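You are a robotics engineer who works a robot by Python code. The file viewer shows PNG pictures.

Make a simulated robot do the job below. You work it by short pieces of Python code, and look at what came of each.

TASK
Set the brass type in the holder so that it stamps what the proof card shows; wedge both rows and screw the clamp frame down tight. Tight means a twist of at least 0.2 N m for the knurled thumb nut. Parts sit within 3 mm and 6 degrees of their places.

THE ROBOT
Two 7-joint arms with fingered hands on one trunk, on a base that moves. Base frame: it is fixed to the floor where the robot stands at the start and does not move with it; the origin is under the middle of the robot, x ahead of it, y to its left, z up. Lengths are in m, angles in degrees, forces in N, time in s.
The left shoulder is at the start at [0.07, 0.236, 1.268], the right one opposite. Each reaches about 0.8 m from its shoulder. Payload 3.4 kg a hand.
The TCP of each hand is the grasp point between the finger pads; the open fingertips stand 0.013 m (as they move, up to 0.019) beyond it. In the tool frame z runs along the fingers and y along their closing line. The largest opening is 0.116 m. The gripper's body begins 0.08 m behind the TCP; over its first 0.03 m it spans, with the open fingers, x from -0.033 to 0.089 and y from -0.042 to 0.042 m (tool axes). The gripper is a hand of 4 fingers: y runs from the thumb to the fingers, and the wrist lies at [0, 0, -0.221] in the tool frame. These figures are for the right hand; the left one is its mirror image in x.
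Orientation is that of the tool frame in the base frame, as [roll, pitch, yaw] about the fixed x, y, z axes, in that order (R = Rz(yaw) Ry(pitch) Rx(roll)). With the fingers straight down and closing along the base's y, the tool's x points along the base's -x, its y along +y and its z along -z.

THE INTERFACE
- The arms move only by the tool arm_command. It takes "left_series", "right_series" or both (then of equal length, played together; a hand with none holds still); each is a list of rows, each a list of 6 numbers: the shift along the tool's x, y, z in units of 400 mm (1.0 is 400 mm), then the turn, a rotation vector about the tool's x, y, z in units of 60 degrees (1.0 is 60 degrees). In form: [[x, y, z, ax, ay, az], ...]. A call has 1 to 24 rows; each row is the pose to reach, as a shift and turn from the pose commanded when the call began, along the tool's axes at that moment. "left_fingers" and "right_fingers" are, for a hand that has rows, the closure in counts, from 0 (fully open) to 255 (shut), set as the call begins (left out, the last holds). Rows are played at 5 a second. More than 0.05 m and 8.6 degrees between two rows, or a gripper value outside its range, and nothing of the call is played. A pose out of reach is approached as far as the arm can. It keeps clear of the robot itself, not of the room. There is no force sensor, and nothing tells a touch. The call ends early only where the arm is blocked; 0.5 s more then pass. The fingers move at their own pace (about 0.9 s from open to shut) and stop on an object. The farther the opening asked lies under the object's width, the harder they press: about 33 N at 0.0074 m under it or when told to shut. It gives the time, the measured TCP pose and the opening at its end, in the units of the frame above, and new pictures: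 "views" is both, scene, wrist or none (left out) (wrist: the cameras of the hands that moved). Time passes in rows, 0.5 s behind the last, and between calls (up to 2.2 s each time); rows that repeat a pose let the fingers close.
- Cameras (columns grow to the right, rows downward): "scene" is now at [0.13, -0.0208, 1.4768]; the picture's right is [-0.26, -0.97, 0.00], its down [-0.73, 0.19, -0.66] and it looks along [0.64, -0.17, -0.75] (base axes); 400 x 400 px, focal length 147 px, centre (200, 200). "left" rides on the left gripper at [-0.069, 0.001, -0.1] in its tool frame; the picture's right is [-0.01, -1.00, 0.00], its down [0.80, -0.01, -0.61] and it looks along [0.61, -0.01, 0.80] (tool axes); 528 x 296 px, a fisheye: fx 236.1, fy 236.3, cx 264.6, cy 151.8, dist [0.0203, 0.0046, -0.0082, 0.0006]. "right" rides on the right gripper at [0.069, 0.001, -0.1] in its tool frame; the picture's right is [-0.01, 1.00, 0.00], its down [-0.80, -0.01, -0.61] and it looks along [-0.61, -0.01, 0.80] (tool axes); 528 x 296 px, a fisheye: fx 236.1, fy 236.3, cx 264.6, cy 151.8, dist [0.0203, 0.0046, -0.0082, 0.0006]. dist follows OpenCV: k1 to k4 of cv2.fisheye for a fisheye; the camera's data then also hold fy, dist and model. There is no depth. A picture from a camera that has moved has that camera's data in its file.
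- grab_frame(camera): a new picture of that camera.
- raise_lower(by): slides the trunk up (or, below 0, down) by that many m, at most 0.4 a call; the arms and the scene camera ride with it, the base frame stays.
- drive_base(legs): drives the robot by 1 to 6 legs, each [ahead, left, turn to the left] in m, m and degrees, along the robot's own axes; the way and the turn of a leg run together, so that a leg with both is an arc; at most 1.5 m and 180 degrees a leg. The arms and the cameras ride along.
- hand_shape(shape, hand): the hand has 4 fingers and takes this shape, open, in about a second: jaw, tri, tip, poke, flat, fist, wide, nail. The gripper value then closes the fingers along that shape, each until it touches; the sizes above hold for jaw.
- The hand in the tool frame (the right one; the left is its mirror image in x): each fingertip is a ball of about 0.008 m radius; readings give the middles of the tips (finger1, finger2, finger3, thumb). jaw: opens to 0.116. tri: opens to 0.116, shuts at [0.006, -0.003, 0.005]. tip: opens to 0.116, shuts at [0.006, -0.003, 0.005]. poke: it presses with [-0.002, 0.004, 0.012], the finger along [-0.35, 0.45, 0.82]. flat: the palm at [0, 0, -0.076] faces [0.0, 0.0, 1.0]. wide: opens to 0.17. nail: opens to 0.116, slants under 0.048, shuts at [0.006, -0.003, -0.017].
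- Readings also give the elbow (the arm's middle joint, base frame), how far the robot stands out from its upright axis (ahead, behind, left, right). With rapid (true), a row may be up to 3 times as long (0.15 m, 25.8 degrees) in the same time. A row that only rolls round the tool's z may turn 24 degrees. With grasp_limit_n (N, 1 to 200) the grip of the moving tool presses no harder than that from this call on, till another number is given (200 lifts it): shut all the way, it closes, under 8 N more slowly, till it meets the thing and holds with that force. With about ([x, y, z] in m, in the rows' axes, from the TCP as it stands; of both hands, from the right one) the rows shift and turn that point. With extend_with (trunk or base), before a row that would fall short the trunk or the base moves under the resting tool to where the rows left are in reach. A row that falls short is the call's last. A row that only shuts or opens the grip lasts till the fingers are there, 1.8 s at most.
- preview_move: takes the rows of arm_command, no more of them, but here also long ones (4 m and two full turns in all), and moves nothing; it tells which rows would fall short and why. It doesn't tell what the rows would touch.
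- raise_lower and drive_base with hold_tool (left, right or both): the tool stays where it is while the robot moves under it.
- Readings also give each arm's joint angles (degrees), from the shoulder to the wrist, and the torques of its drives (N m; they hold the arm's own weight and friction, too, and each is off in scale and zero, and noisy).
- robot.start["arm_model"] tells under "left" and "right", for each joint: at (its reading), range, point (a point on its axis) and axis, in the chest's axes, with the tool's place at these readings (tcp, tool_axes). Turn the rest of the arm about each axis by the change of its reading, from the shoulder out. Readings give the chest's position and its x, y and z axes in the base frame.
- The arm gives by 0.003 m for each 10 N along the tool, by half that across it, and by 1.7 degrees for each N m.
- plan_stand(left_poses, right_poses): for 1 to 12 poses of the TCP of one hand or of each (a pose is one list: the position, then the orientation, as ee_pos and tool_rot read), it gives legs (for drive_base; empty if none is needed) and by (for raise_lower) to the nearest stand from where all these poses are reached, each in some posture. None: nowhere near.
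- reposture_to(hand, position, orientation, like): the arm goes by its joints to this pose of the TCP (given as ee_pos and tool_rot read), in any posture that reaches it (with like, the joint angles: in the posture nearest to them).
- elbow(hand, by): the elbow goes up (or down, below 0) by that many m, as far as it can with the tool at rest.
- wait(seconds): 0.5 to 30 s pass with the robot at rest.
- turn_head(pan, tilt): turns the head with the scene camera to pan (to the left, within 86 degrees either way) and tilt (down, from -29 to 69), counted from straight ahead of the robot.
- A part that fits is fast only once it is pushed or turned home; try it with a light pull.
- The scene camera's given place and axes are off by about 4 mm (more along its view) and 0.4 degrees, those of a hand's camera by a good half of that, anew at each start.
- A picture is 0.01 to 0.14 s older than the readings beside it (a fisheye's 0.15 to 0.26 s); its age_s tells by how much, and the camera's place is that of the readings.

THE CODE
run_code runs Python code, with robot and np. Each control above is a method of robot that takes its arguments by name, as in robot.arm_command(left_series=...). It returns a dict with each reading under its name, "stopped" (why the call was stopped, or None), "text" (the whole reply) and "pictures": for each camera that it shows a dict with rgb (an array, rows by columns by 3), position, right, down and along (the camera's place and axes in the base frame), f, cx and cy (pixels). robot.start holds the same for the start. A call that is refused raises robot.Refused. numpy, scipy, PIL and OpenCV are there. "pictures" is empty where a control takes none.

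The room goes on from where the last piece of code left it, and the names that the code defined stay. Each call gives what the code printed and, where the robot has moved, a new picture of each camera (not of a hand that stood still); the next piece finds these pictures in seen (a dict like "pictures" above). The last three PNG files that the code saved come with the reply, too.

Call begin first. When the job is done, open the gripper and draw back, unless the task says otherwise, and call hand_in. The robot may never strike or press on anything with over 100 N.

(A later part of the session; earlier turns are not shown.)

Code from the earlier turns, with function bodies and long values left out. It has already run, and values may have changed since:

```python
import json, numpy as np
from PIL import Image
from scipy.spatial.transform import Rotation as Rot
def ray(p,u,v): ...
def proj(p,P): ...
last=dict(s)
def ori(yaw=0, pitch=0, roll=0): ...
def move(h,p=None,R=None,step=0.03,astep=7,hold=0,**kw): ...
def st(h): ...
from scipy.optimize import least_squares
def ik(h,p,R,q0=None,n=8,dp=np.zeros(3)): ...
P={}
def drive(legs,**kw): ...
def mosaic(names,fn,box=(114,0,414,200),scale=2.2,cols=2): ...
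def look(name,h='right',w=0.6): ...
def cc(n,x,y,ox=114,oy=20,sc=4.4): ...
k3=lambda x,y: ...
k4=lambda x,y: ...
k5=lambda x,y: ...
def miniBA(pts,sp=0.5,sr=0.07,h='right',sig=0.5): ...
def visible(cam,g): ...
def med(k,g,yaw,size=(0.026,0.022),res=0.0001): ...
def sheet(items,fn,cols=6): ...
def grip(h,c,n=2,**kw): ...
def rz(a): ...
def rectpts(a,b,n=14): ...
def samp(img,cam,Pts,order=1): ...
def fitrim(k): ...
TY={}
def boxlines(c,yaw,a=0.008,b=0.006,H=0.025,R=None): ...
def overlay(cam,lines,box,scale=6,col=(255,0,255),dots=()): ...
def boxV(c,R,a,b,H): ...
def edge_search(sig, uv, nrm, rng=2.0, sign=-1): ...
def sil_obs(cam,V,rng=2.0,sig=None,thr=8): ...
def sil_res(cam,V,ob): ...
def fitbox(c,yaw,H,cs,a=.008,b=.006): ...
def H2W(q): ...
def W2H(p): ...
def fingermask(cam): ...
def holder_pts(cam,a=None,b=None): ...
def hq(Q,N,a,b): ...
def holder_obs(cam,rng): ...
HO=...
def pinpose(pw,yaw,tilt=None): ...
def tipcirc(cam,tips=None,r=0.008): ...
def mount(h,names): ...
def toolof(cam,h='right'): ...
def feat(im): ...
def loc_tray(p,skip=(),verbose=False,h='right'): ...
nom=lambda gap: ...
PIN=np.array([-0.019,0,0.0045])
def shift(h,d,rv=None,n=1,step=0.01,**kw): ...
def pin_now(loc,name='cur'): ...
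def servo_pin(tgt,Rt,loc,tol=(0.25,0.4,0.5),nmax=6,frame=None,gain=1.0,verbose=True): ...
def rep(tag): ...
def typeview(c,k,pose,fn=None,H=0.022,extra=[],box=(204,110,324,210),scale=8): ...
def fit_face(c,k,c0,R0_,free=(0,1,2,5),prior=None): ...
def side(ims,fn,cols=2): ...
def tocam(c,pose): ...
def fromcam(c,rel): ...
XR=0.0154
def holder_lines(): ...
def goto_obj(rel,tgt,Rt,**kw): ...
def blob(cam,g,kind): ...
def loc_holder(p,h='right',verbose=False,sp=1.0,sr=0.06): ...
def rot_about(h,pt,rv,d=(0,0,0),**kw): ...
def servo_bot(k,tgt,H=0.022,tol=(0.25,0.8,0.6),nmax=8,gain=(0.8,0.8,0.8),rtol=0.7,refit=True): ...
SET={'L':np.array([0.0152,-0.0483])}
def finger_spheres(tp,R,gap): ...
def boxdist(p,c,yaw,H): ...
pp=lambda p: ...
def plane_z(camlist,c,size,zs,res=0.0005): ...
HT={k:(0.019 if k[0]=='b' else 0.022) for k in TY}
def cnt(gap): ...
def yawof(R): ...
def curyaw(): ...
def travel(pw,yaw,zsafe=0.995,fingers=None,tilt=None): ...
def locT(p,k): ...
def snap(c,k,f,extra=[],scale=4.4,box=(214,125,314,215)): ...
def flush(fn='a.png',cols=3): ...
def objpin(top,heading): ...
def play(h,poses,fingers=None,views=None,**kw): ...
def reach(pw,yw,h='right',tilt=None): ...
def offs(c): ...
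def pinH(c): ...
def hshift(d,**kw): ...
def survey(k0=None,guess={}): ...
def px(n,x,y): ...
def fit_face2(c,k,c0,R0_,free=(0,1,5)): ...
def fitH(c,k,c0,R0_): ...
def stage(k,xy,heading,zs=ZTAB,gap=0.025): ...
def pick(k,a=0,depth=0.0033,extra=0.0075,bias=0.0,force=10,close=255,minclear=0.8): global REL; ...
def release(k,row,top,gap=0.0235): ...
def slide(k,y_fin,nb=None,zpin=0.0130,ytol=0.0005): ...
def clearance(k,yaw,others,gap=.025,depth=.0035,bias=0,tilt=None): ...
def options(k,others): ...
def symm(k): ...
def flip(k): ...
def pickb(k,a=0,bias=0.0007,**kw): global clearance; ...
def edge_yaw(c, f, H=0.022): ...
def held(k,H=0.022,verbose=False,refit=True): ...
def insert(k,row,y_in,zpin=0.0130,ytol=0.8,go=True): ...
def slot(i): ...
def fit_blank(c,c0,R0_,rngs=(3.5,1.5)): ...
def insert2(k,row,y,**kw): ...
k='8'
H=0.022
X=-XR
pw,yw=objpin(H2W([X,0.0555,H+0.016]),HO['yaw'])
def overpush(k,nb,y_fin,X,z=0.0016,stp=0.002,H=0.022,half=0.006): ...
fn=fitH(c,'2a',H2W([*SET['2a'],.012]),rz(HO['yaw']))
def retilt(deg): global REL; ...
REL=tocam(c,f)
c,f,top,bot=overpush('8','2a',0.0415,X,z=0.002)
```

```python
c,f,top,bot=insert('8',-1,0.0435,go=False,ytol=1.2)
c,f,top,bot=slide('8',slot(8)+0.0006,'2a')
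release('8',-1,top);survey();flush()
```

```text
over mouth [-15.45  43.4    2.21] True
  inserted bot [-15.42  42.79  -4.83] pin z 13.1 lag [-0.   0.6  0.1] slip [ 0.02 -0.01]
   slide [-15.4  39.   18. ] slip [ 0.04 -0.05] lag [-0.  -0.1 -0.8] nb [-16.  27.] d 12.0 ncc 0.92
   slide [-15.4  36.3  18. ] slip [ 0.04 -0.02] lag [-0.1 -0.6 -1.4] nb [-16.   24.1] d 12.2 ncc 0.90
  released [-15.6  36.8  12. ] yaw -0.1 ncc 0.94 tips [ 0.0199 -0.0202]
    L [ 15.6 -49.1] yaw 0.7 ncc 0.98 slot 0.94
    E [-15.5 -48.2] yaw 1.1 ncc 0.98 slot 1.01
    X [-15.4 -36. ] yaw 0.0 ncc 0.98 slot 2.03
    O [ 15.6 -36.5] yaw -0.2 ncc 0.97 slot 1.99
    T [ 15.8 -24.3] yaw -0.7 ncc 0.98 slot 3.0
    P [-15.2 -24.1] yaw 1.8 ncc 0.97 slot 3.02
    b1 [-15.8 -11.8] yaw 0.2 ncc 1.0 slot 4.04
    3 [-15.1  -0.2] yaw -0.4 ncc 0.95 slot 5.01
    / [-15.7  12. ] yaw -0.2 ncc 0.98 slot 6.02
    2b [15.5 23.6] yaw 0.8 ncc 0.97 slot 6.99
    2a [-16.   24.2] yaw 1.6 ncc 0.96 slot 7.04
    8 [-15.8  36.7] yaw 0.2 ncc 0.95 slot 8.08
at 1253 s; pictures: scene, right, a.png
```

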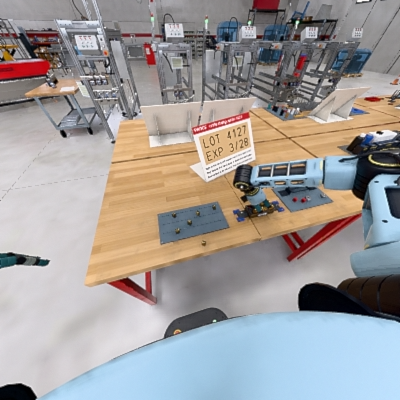

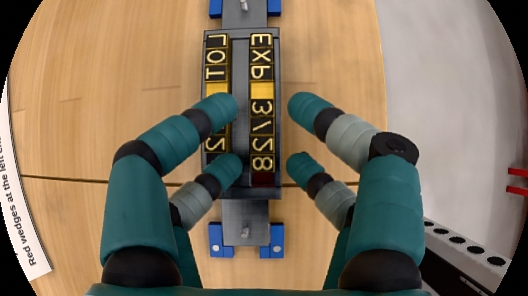

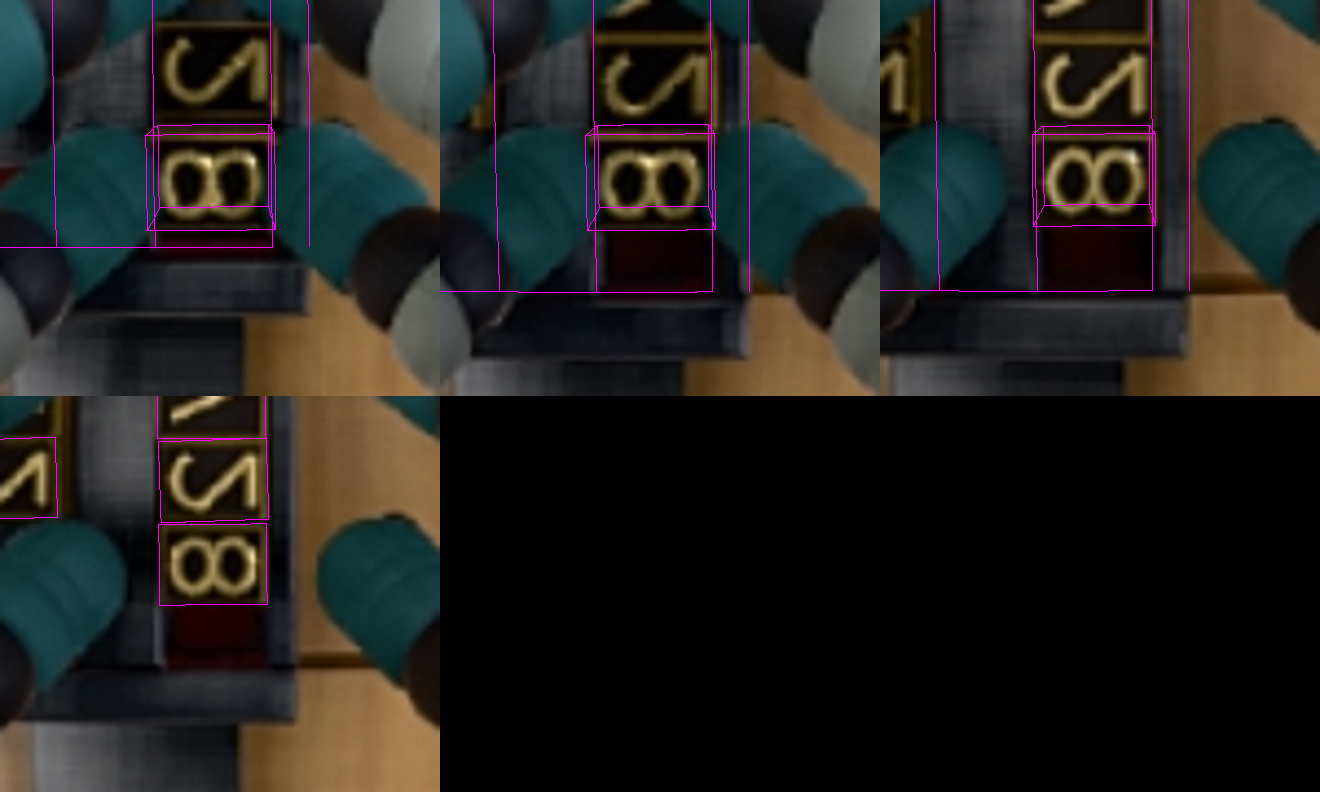

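```python
pickb('7',0,bias=0.002)
c,f,top,bot=insert2('7',1,0.0445,zpin=0.0135)
c,f,top,bot=slide('7',0.0472,None,zpin=0.0135,ytol=0.0006)
release('7',1,top,gap=0.023);survey();flush()
```

```text
pick 7 yaw 145 clear [(99, None)] (0.01, 17.6, array([ 105.,   22., -120.,  126., -113.,   85.,   53.]))
  it 3 e [ 0.16 -0.52  0.36] rv [ 0.1 -0.1 -0.1] obj [1.6 0.2 0. ] 0.97
  gap 0.0007 [ 0.0128 -0.0141] moved [0.59 0.17 0.  ] 0.3 pin-face [-0.7   2.35 -3.71]
  lifted slip [ 0.02  0.07 -0.  ] -0.5 ncc 0.95 rel [ -1.42   6.81 129.  ]
  over mouth [15.54 44.07  0.9 ] True
  inserted bot [15.24 44.05 -4.21] pin z 14.1 lag [ 0.4 -0.  -0.3] slip [-0.05  0.  ]
   slide [15.1 47.2 16.8] slip [-0.02  0.04] lag [ 0.2 -0.1  1. ] 
  released [15.2 47.8 12. ] yaw -0.4 ncc 0.97 tips [ 0.0202 -0.0201]
    L [ 15.7 -48.9] yaw 1.3 ncc 0.99 slot 0.95
    E [-15.4 -48.7] yaw -0.2 ncc 0.98 slot 0.97
    X [-15.3 -36.5] yaw 0.5 ncc 0.98 slot 1.99
    O [ 15.7 -36.4] yaw 0.0 ncc 0.96 slot 1.99
    T [ 15.9 -24.4] yaw -0.2 ncc 0.99 slot 2.99
    P [-15.2 -24.6] yaw 2.3 ncc 0.97 slot 2.98
    b1 [-15.5 -12.3] yaw -0.2 ncc 1.0 slot 4.0
    b2 [ 15.3 -12.3] yaw -0.3 ncc 1.0 slot 4.0
    4 [15.8 -0.4] yaw 0.4 ncc 0.98 slot 4.99
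    3 [-15.   -0.6] yaw -1.0 ncc 0.97 slot 4.98
    1 [15.7 11.5] yaw -0.5 ncc 0.98 slot 5.98
    2b [15.6 23.6] yaw 0.6 ncc 0.97 slot 6.99
    7 [15.4 47.7] yaw 0.0 ncc 0.97 slot 9.0
at 1296 s; pictures: scene, right, a.png
```

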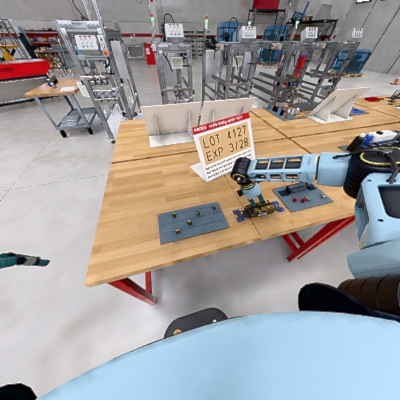

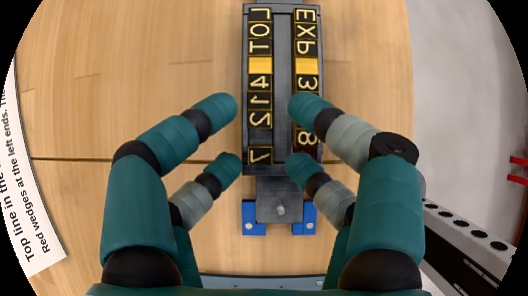

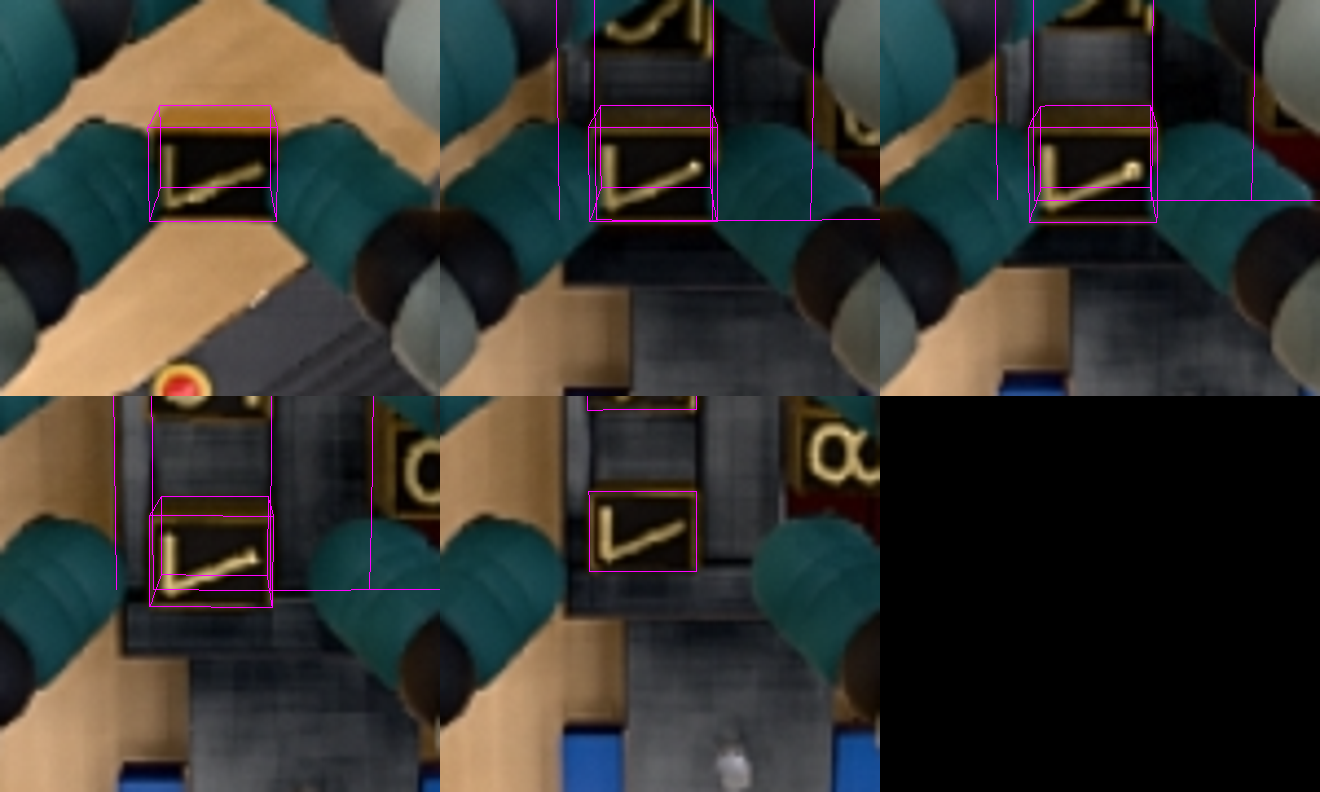

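```python
travel(np.array([0.58,0.12,1.08]),130,zsafe=1.08,fingers=0)
r=drive([[0.0,-0.30,0]]);st('right')
views=[('r0',[0.625,-0.32,1.04],ori(180,37)),('r1',[0.60,-0.27,0.98],ori(180,37)),('r2',[0.60,-0.37,0.98],ori(180,37)),('r3',[0.675,-0.32,0.99],ori(180,37)),('r4',[0.63,-0.30,0.99],ori(90,5)),('r5',[0.62,-0.30,0.99],ori(0,0))]
for n,p,R in views:
    move('right',p,R);look(n);st('right')
mosaic(['r1','r2'],'a.png',(114,60,414,220),4.4,1);mosaic(['r3'],'b.png',(114,60,414,220),4.4,1);mosaic(['r5'],'c.png',(114,0,414,220),4.4,1)
```

```text
None [0.1391, 0.0239, -12.9]
right pos [ 0.588  -0.1954  1.0922] err [0. 0. 0.] [0. 0. 0.] gap 0.1154 q [114.1, 51.8, -113.9, 124.2, -106.5, 93.1, 30.3] t 1302.3
right pos [ 0.6275 -0.3223  1.0421] err [ 2.5 -2.3  2.1] [ 0.08 -0.1  -0.04] gap 0.1154 q [111.2, 91.6, -121.9, 122.3, -120.0, 50.9, -48.5] t 1305.1
right pos [ 0.6006 -0.2691  0.981 ] err [0.6 0.9 1. ] [ 0.08 -0.   -0.04] gap 0.1154 q [102.3, 85.8, -127.0, 128.5, -140.3, 47.9, -26.2] t 1306.9
right pos [ 0.5994 -0.3686  0.9787] err [-0.6  1.4 -1.3] [ 0.08 -0.   -0.04] gap 0.1154 q [100.3, 97.6, -122.3, 118.0, -124.0, 38.6, -53.8] t 1309.2
right pos [ 0.6761 -0.3197  0.9884] err [ 1.1  0.3 -1.6] [ 0.16 -0.    0.12] gap 0.1154 q [98.7, 77.8, -119.6, 108.5, -124.0, 40.2, -41.4] t 1311.2
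right pos [ 0.6312 -0.3006  0.9919] err [ 1.2 -0.6  1.9] [ 0. -0.  0.] gap 0.1154 q [96.6, 60.4, -110.3, 91.4, -91.4, 77.8, 31.0] t 1315.2
right pos [ 0.6201 -0.2997  0.9913] err [0.1 0.3 1.3] [-0.1  0.3 -0.1] gap 0.1154 q [96.1, 63.7, -109.3, 92.4, -87.8, 76.3, 118.0] t 1319.0
at 1319 s; pictures: scene, right, left, a.png, b.png, c.png
```

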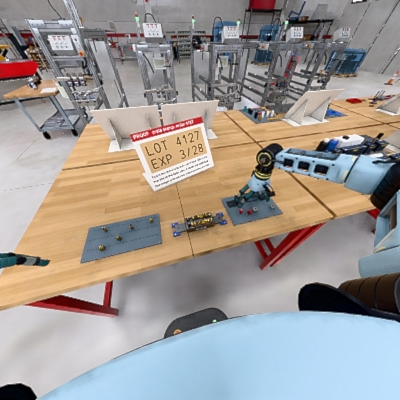

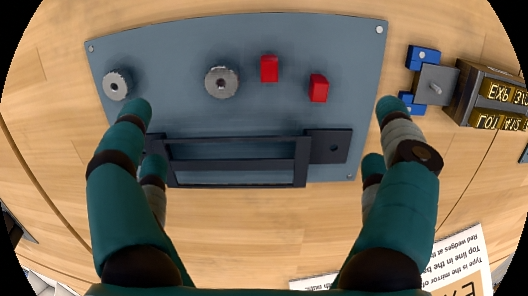

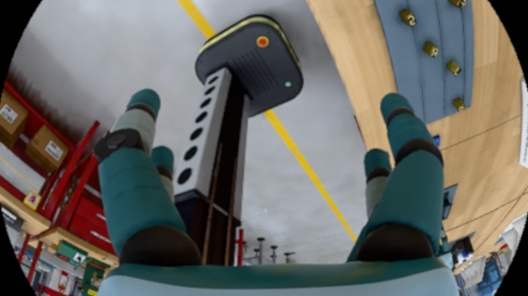

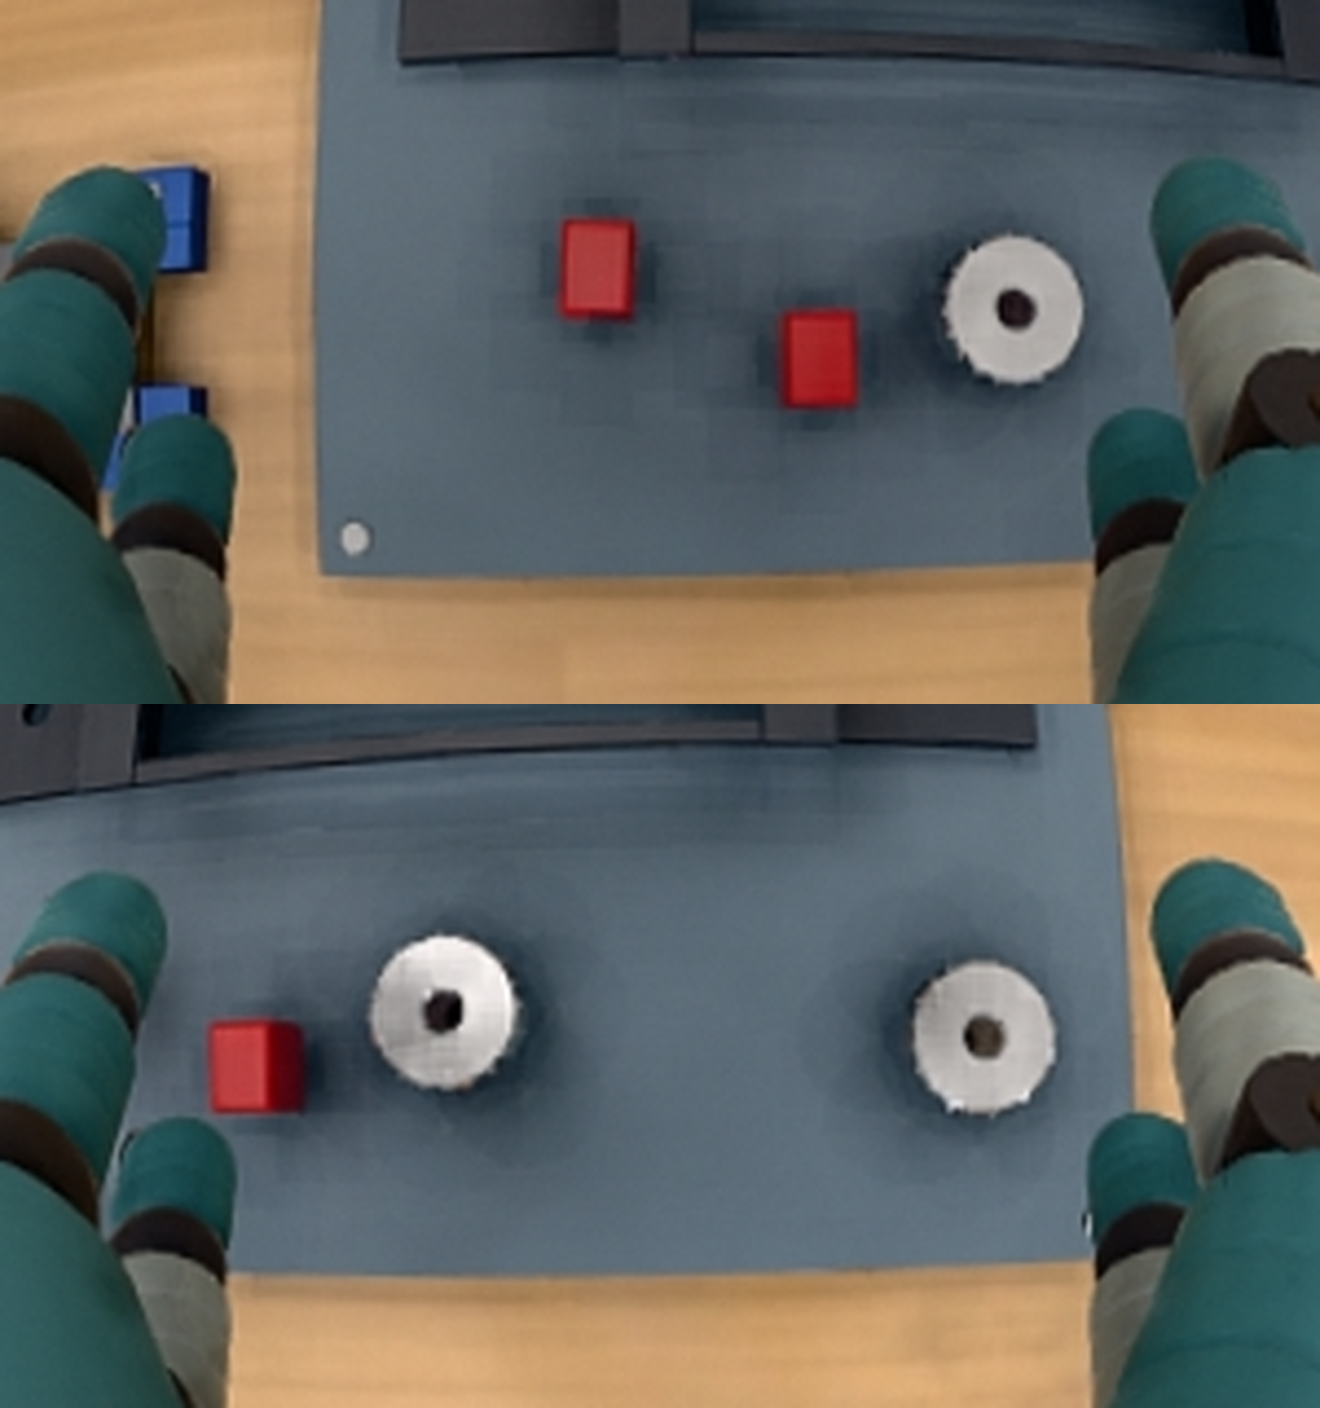

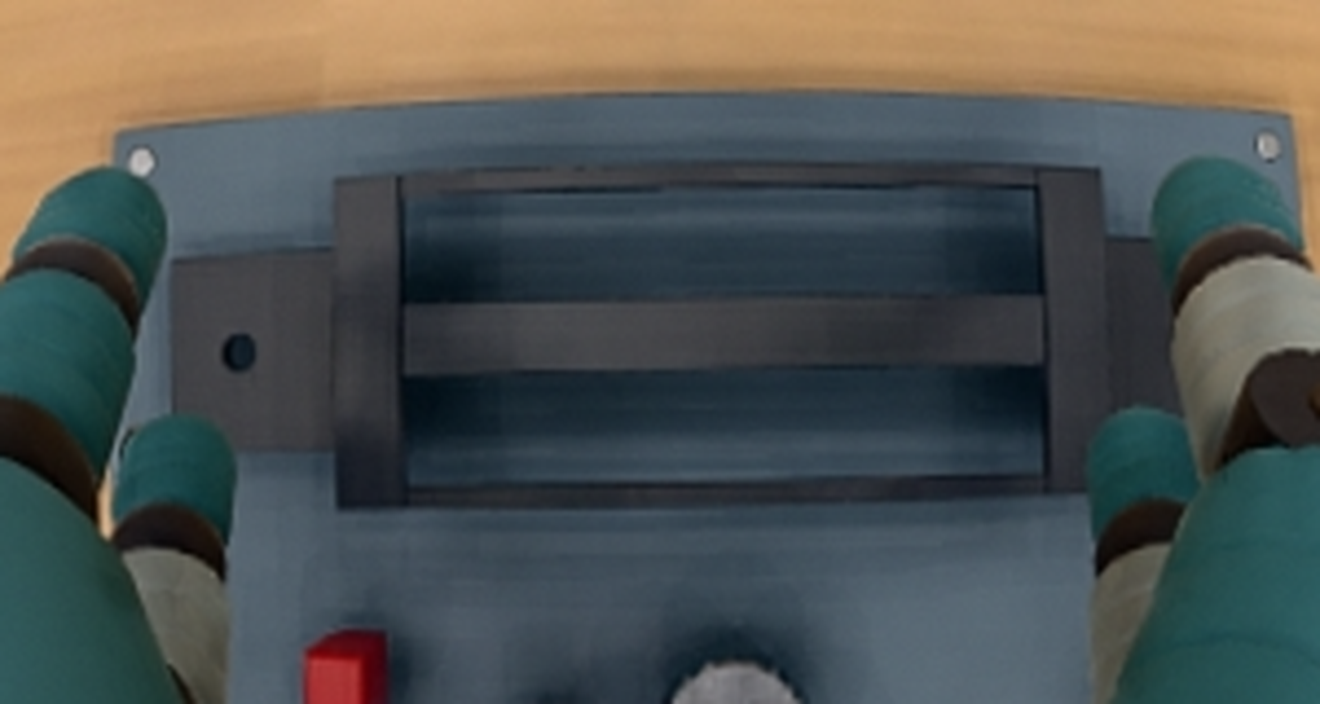

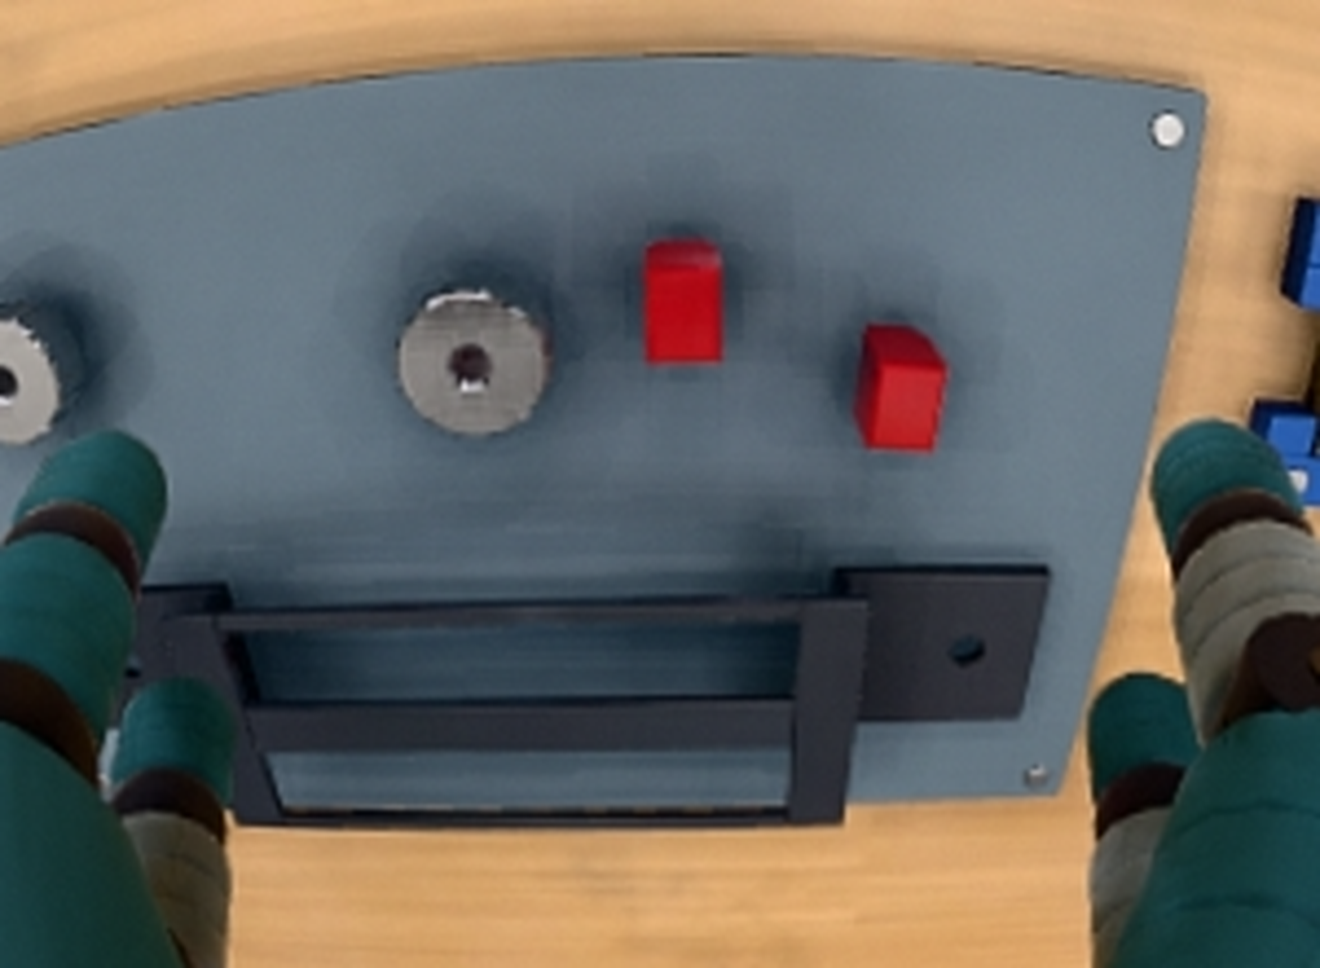

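```python
views=[('r6',[0.575,-0.27,0.965],ori(0,-40)),('r7',[0.575,-0.33,0.965],ori(0,-40)),('k6',[0.56,-0.13,0.965],ori(0,-40)),('k7',[0.56,0.03,0.965],ori(0,-40))]
for n,p,R in views: print(ik('right',np.array(p),R,q0=[60,90,-90,120,-110,30,120],n=1)[0])
move('right',[0.575,-0.27,1.0],ori(0,-30))
for n,p,R in views:
    if n=='k6': move('right',[0.55,-0.33,0.99]);move('right',[0.55,-0.13,0.99])
    if n=='k7': move('right',[0.55,-0.13,0.985]);move('right',[0.55,0.03,0.985])
    move('right',p,R,step=0.02);look(n);st('right')
move('right',[0.55,0.03,1.02])
def upsd(n,box,sc): return Image.fromarray(P[n]['rgb']).crop(box).resize((int((box[2]-box[0])*sc),int((box[3]-box[1])*sc)),Image.LANCZOS).rotate(180)
side([upsd(n,(154,50,374,160),6) for n in ('r6','r7')],'a.png',1);side([upsd(n,(154,50,374,160),6) for n in ('k6','k7')],'b.png',1)
```

```text
(0.02, 9.9, array([   4.,   89.,  -36.,  132., -154.,   45.,  161.]))
(0.02, 17.8, array([  63.,   97.,  -94.,  126., -146.,   34.,  150.]))
(0.06, 0.0, array([  47.,   64.,  -81.,  137., -164.,   75.,  172.]))
(10.59, 0.0, array([  49.,   26.,  -81.,  121., -164.,   95.,  172.]))
right pos [ 0.5745 -0.2704  0.9655] err [-0.5 -0.4  0.5] [0.15 0.3  0.03] gap 0.1154 q [85.5, 90.1, -117.1, 132.3, -153.3, 45.4, 160.5] t 1322.2
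right pos [ 0.5746 -0.3323  0.9644] err [-0.4 -2.3 -0.6] [-0.  -0.1 -0. ] gap 0.1154 q [85.3, 98.8, -114.7, 126.8, -143.2, 35.9, 144.8] t 1324.0
right pos [ 0.5614 -0.1307  0.9691] err [ 1.4 -0.7  4.1] [-0.08 -0.1  -0.06] gap 0.1154 q [53.9, 64.9, -85.6, 138.7, -161.7, 75.1, 173.1] t 1329.3
Traceback (most recent call last):
  File "code77", line 7, in <module>
    if n=='k7': move('right',[0.55,-0.13,0.985]);move('right',[0.55,0.03,0.985])
                                                 ~~~~^^^^^^^^^^^^^^^^^^^^^^^^^^^
  File "code4", line 39, in move
    return play(h,ps,**kw)
  File "code44", line 11, in play
    cmd[h]=meas(h);raise RuntimeError('short: %s | %s'%(r['stopped'],[l for l in r['text'].split('\n') if 'reach' in l or 'block' in l]))
                   ^^^^^^^^^^^^^^^^^^^^^^^^^^^^^^^^^^^^^^^^^^^^^^^^^^^^^^^^^^^^^^^^^^^^^^^^^^^^^^^^^^^^^^^^^^^^^^^^^^^^^^^^^^^^^^^^^^^^^^
RuntimeError: short: None | ['right hand out of reach, approached as far as the arm can: row 5 (row 5: joint 5, 7 at its end (1 is at the shoulder); short by 0.01 m and 1.0 degrees)']
at 1332 s; pictures: scene, right
```

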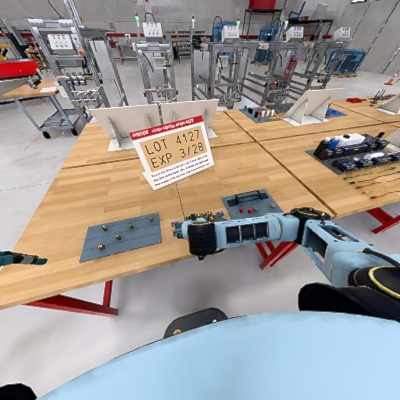

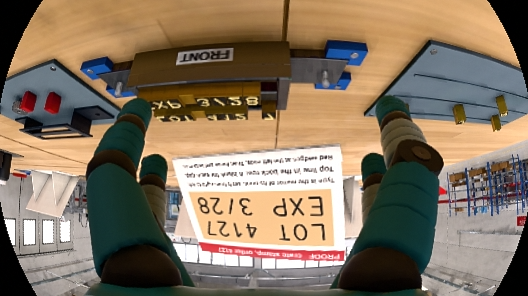

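```python
look('k7')
move('right',[0.57,-0.08,1.03],ori(20,-15))
def upsd(n,box,sc): return Image.fromarray(P[n]['rgb']).crop(box).resize((int((box[2]-box[0])*sc),int((box[3]-box[1])*sc)),Image.LANCZOS).rotate(180)
side([upsd(n,(154,50,374,160),6) for n in ('r6','r7')],'a.png',1);side([upsd(n,(154,30,374,140),6) for n in ('k6','k7')],'b.png',1)
upsd('k7',(160,135,370,275),6).save('c.png')
```

```text
at 1334 s; pictures: scene, right, a.png, b.png, c.png
```

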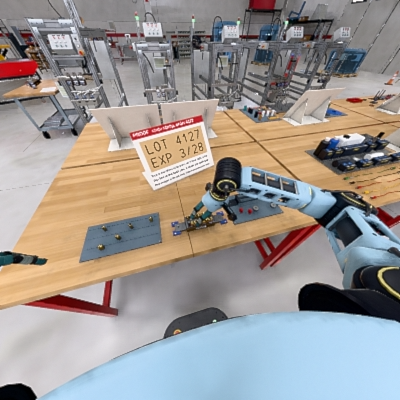

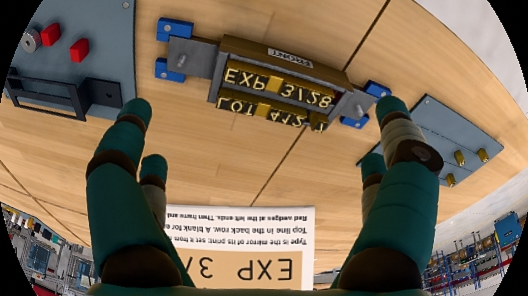

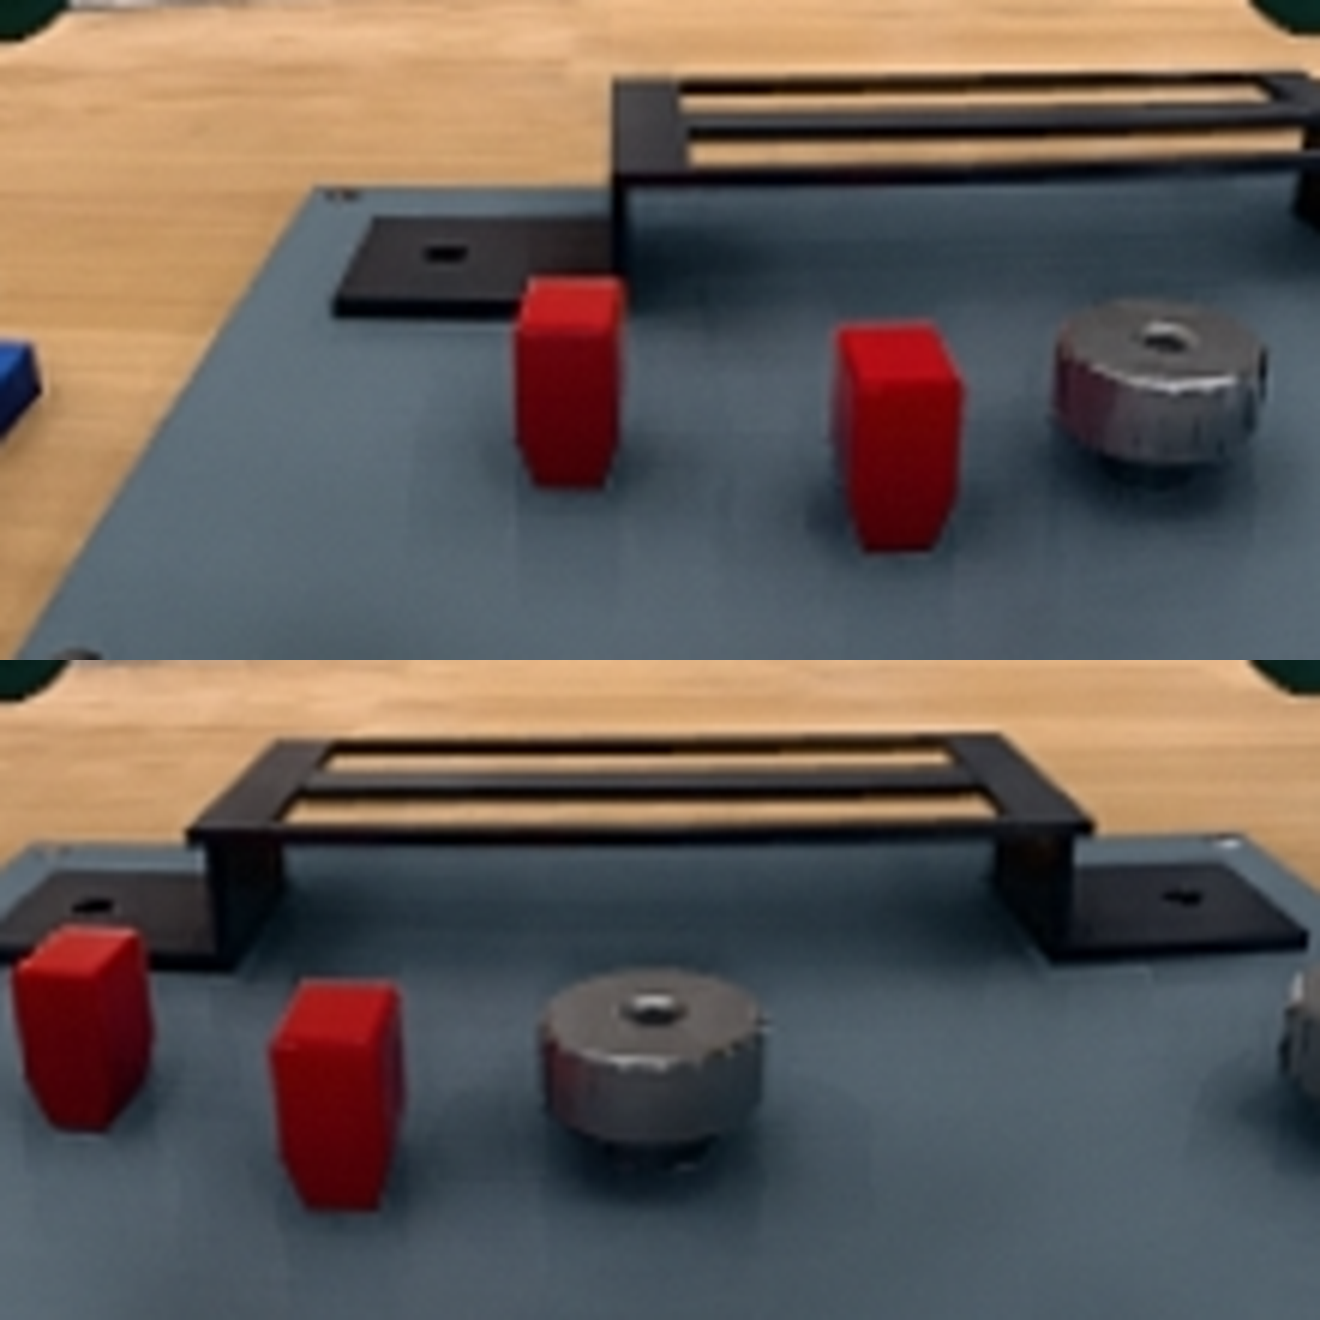

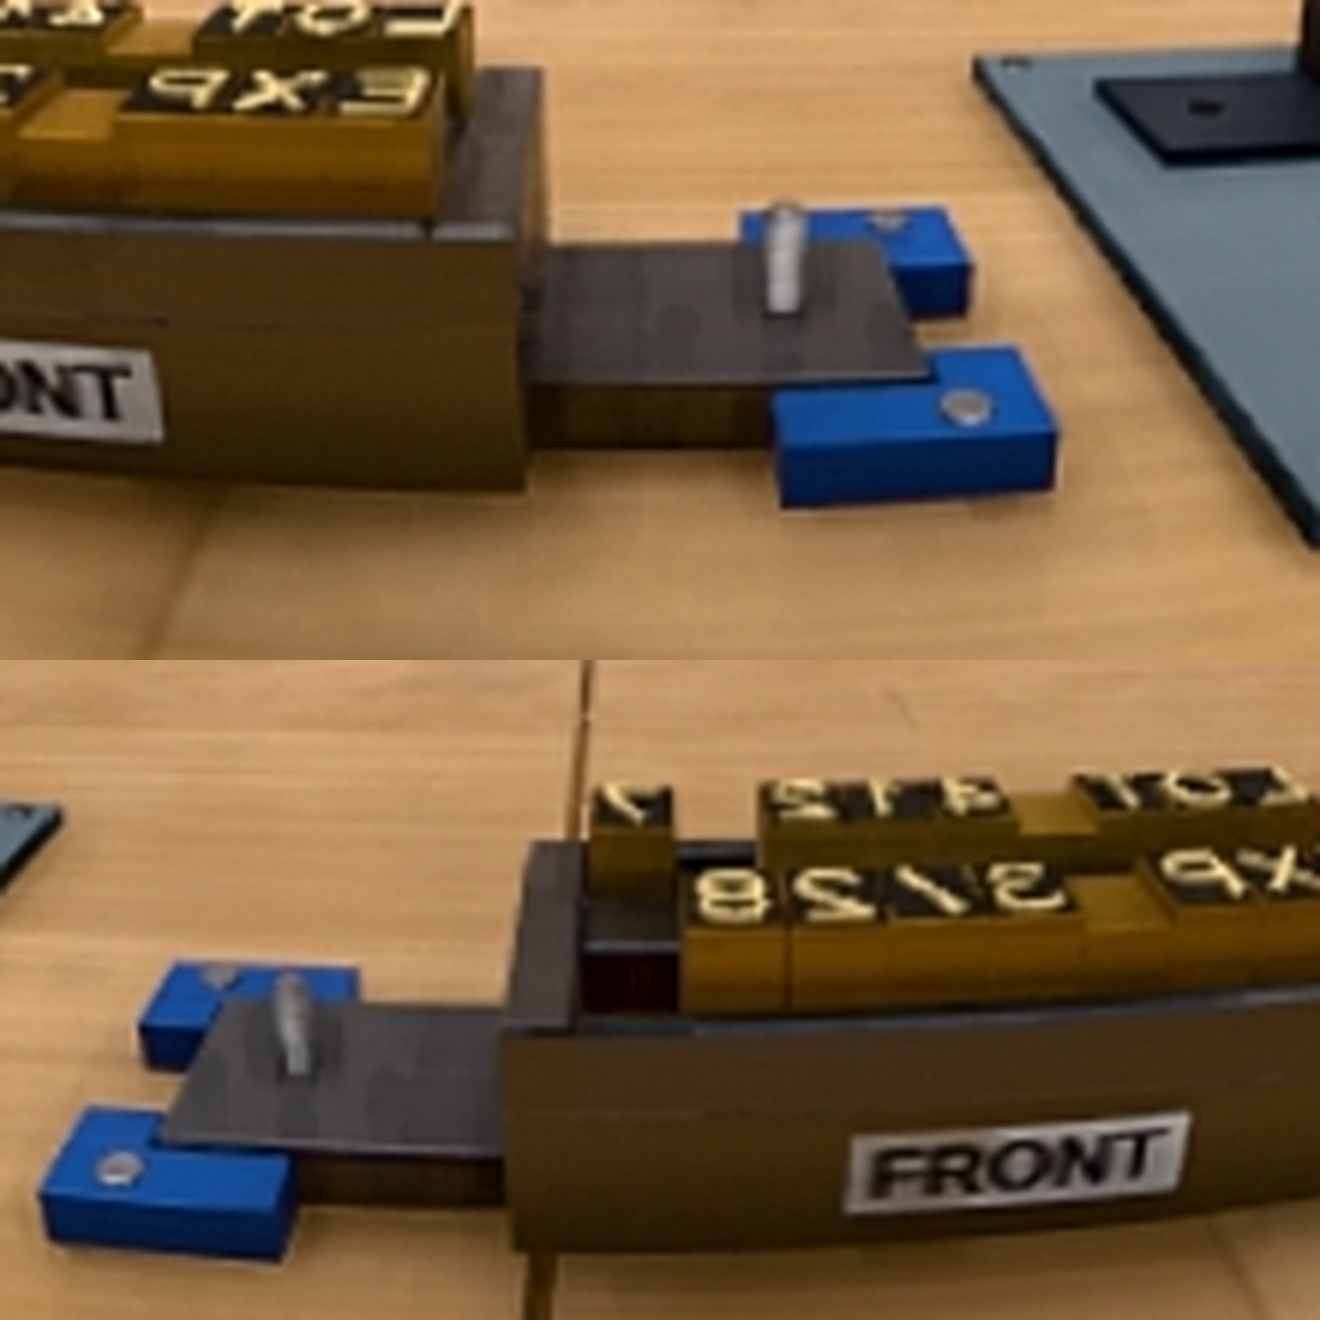

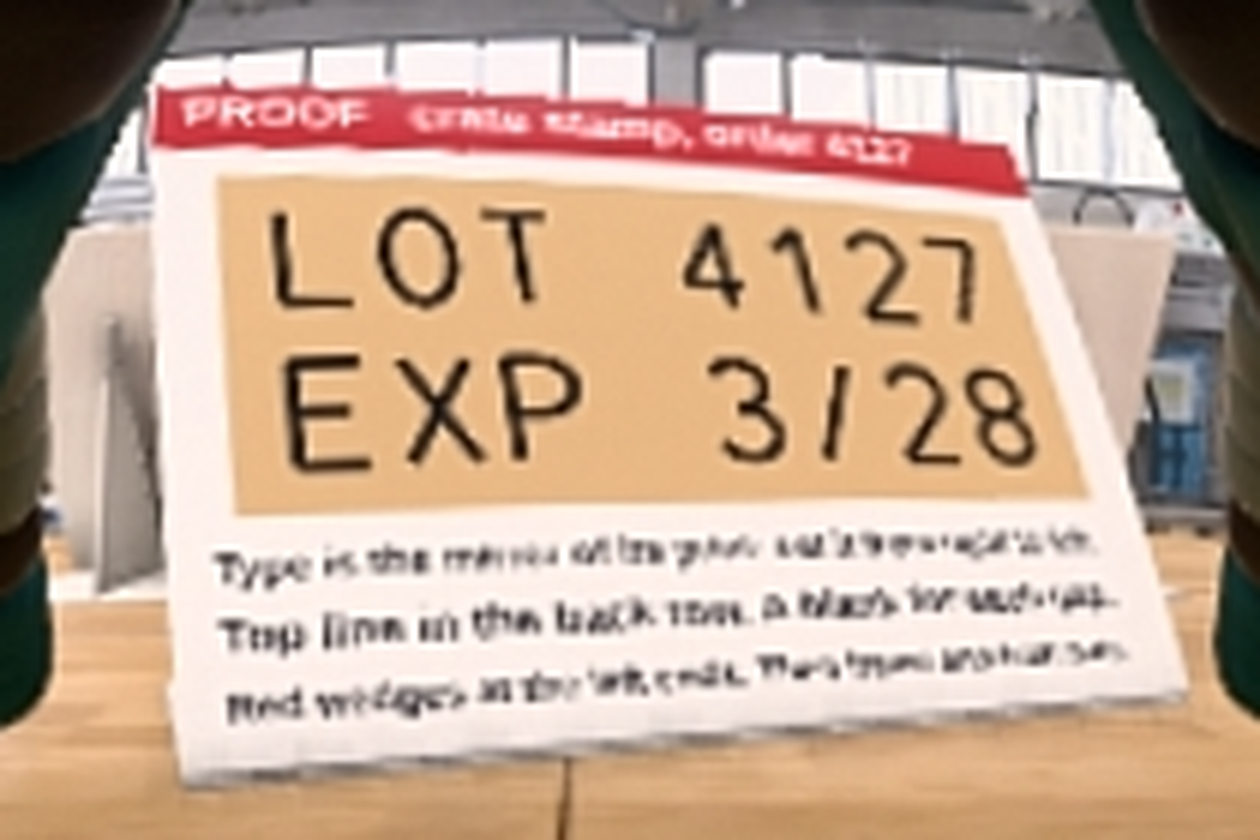

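```python
r1=lambda x,y:cc('r1',x,y,114,60);r2=lambda x,y:cc('r2',x,y-704,114,60);r3=lambda x,y:cc('r3',x,y,114,60);r5=lambda x,y:cc('r5',x,y,114,0)
r6=lambda x,y:('r6',374-x/6-.5,160-y/6-.5);r7=lambda x,y:('r7',374-x/6-.5,160-(y-660)/6-.5)
pts={'w1FL':[r6(513,330),r7(13,973),r1(560,316)],'w1FR':[r6(613,333),r7(112,976),r1(631,317)],'w1BL':[r6(528,277),r7(62,927),r1(562,219),r5(936,451)],'w1BR':[r6(626,279),r7(142,928),r1(634,220),r5(867,448)],
'w1bFL':[r6(533,486),r7(45,1130),r5(915,326)],'w1bFR':[r6(604,487),r7(107,1131),r5(868,325)],
'w2FL':[r6(852,380),r7(270,1043),r1(782,407)],'w2FR':[r6(964,380),r7(385,1043),r1(856,408)],'w2BL':[r6(836,324),r7(300,982),r1(782,311),r5(723,362)],'w2BR':[r6(934,321),r7(398,982),r1(853,310),r5(646,364)],
'w2bFL':[r6(860,550),r7(303,1210),r5(706,240)],'w2bFR':[r6(934,550),r7(380,1210),r5(660,241)],
'n1':[r1(1015,309),r2(443,1012),r5(469,364),r6(1165,335),r7(652,1010)],
'fBL':[r3(334,180),r5(843,826),r6(612,78),r7(279,741)],'fFL':[r3(338,508),r5(868,600),r6(612,172),r7(188,830),r1(620,56)],'fBR':[r3(1101,168),r7(1000,733)],'fFR':[r7(1094,820),r2(835,742),r5(165,617)],
'holeL':[r3(239,352),r5(966,650),r6(445,253),r7(92,905)],'earFL':[r5(1050,570),r6(333,298),r1(400,60)],'earBL':[r3(172,260),r5(1018,719),r6(374,217)],'earFR':[r7(1307,933),r2(1036,745)],
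'sFL':[r1(355,538),r5(1167,129)],'sBL':[r3(142,162),r5(1037,774),r6(342,195)]}
camsR,RP=miniBA(pts)
k6=lambda x,y:('k6',374-x/6-.5,140-y/6-.5);k7=lambda x,y:('k7',374-x/6-.5,140-(y-660)/6-.5)
c6=loc_holder(P['k6'],verbose=True,sp=2);c7=loc_holder(P['k7'],verbose=True,sp=2)
def onx(c,u,v,xh):
    o=W2H(c['position']);d=ray(c,u,v)@rz(HO['yaw']);return o+d*(xh-o[0])/d[0]
for n,c_,uv,xh in [('studR tip',c6,k6(787,205),0),('studR base',c6,k6(785,312),-.0025),('ear top front',c6,k6(650,384),-.0205),('ear bottom',c6,k6(650,450),-.0205),('holder bottom',c6,k6(500,490),-.029),('endwall top',c6,k6(480,226),-.028),('side top',c6,k6(380,222),-.028),('studL tip',c7,k7(290,978),0),('studL base',c7,k7(298,1073),-.0025),('7 top',c7,k7(630,828),.0074),('endwall top L',c7,k7(540,1028),-.028),('side top L',c7,k7(640,1023),-.028)]:
    print(n,(onx(c_,*uv[1:],xh)*1000).round(1))
```

```text
w1FL [ 0.6112 -0.2521  0.9285] res 0.38
w1FR [ 0.611  -0.2641  0.9284] res 2.04
w1BL [ 0.6273 -0.2524  0.9286] res 0.22
w1BR [ 0.6269 -0.2645  0.9288] res 0.49
w1bFL [ 0.6119 -0.2531  0.9069] res 0.64
w1bFR [ 0.612  -0.2618  0.907 ] res 0.34
w2FL [ 0.596  -0.2891  0.9286] res 0.73
w2FR [ 0.5958 -0.3015  0.9286] res 0.97
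w2BL [ 0.6117 -0.2891  0.9286] res 0.25
w2BR [ 0.6119 -0.3011  0.9287] res 0.44
w2bFL [ 0.5966 -0.291   0.9069] res 0.32
w2bFR [ 0.5969 -0.2995  0.9067] res 0.54
n1 [ 0.6126 -0.3307  0.925 ] res 0.38
fBL [ 0.7113 -0.2616  0.9337] res 0.5
fFL [ 0.6541 -0.2625  0.9339] res 0.18
fBR [ 0.7132 -0.3963  0.934 ] res 0.1
fFR [ 0.6557 -0.396   0.9343] res 0.96
holeL [ 0.6824 -0.2338  0.9108] res 0.57
earFL [ 0.6626 -0.2187  0.9104] res 0.53
earBL [ 0.7018 -0.2181  0.9104] res 0.4
earFR [ 0.6652 -0.4396  0.9108] res 0.11
sFL [ 0.5709 -0.2098  0.9078] res 0.02
sBL [ 0.7237 -0.2075  0.9067] res 0.18
[[-0.34 -0.08 -0.03  0.   -0.02 -0.01]
 [-0.4  -0.02 -0.11  0.   -0.02 -0.  ]
 [ 0.4  -0.12  0.13  0.01  0.02  0.  ]
 [-0.27 -0.19 -0.22  0.02 -0.01 -0.01]
 [-0.2  -0.02 -0.19 -0.01 -0.01  0.01]
 [ 0.15 -0.04  0.29  0.   -0.01  0.  ]]
loc n 24 10 dx [ 0.3  -0.55  0.72  0.01 -0.02  0.07] [('sFL', [-0.19, -0.11]), ('sFR', [0.13, 0.0])]
loc n 51 17 dx [ 0.91 -0.52  0.69 -0.02  0.02 -0.07] [('sFL', [0.2, 0.38])]
studR tip [  0.  -96.3  -9.2]
studR base [ -2.5 -96.1 -23.2]
ear top front [-20.5 -78.5 -22.8]
ear bottom [-20.5 -78.5 -32.1]
holder bottom [-29.  -61.3 -32. ]
endwall top [-28.  -60.6   1. ]
side top [-28.  -49.9   1.4]
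studL tip [ 0.  96.  -8.7]
studL base [ -2.5  95.8 -22.8]
7 top [ 7.4 48.7 11.1]
endwall top L [-28.   59.5   0.7]
side top L [-28.   47.9   1.3]
at 1334 s; pictures: none, as the robot has not moved
```

```python
def wedgeV(c,R): return np.array([[sx*a,sy*b,z] for a,b,z in ((.0079,.006,0),(.0079,.006,-.0158),(.0075,.00425,-.0218)) for sx,sy in((1,1),(1,-1),(-1,-1),(-1,1))])@R.T+c
def fit_wedge(c,c0,R0_,rngs=(3.5,1.5)):
    im=c['rgb'].astype(float);sig=im[...,0]-im[...,1];x=np.zeros(3)
    pose=lambda x:(c0+R0_@np.r_[x[:2],0]/1000,R0_@rz(x[2]))
    pin=toolof(c)[0]+toolof(c)[1]@PIN;near=np.linalg.norm(pin-c0)<0.007 and last['right_finger_gap']<0.016
    for rng in rngs:
        p_,R=pose(x);V=wedgeV(p_,R);ob=sil_obs(c,V,rng,sig=sig,thr=6);ob2=[]
        for i,j,ts,q,n in ob:
            m=np.ones(len(ts),bool)
            if near and abs(n[0])>0.5: m=q[:,1]<proj(c,pin)[1]-6.5
            elif near: m=np.abs(q[:,0]-proj(c,p_)[0])<9
            if m.any(): ob2.append((i,j,ts[m],q[m],n))
        o=least_squares(lambda x:np.r_[sil_res(c,wedgeV(*pose(x)),ob2)/.3,x/[2,2,1.5]],x,loss='soft_l1');x=o.x
    return (*pose(x),float(min(1,np.mean(np.abs(o.fun[:-3])<2.5)*min(1,(len(o.fun)-3)/16))))
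def fitH(c,k,c0,R0_):
    return fit_blank(c,c0,R0_) if k[0]=='b' else fit_wedge(c,c0,R0_) if k[0]=='w' else fit_face2(c,k,c0,R0_)
TY['w1']=dict(c=np.array([0.6191,-0.2583,0.9288]),yaw=0.0);TY['w2']=dict(c=np.array([0.6039,-0.2952,0.9288]),yaw=0.0);HT['w1']=HT['w2']=0.0218
for k in ('w1','w2'):
    for n in ('r1','r5','r6'):
        f=fit_wedge(camsR[n],TY[k]['c'],rz(0));print(k,n,f[0],yawof(f[1]),f[2])
FR=dict(c=np.array([0.6836,-0.3291,0.934]),yaw=0.75)
def box_d(p,c,yaw,half): 
    d=np.abs((p-c)@rz(yaw))-half;return np.linalg.norm(np.maximum(d,0))+min(d.max(),0)
for k in ('w1','w2'):
    tp,R=pinpose(TY[k]['c']-[0,0,.0033],90);S_=finger_spheres(tp,R,.0235)
    print(k,'frame',min(box_d(p,FR['c']-[0,0,.0015],FR['yaw'],[.029,.0675,.0015])-r for p,r in S_),'nut',min(box_d(p,np.array([.6126,-.3307,.916]),0,[.012,.012,.009])-r for p,r in S_))
ONTRAY={'F','J','6','R','5'};STAGED={'w1','w2'}
print(clearance('w2',90,STAGED,.0235),clearance('w1',90,STAGED,.0235))
```

```text
w1 r1 [ 0.6194 -0.2582  0.9288] -1.4618911786222024 0.9142857142857143
w1 r5 [ 0.6192 -0.2582  0.9288] -0.5697699060366841 0.8974358974358975
w1 r6 [ 0.619  -0.2579  0.9288] -0.43405672793060457 0.9777777777777777
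w2 r1 [ 0.6039 -0.2958  0.9288] 1.579653786585622 0.7368421052631579
w2 r5 [ 0.6038 -0.2953  0.9288] 0.17460247658533776 1.0
w2 r6 [ 0.6034 -0.2953  0.9288] -1.8268063695408827 0.803921568627451
w1 frame 0.003080961829512877 nut 0.020836351268569142
w2 frame 0.010299467023797358 nut 0.006608975449046695
[(16.0, 'w1'), (99, None)] [(2.5, 'w2'), (99, None)]
at 1334 s; pictures: none, as the robot has not moved
```

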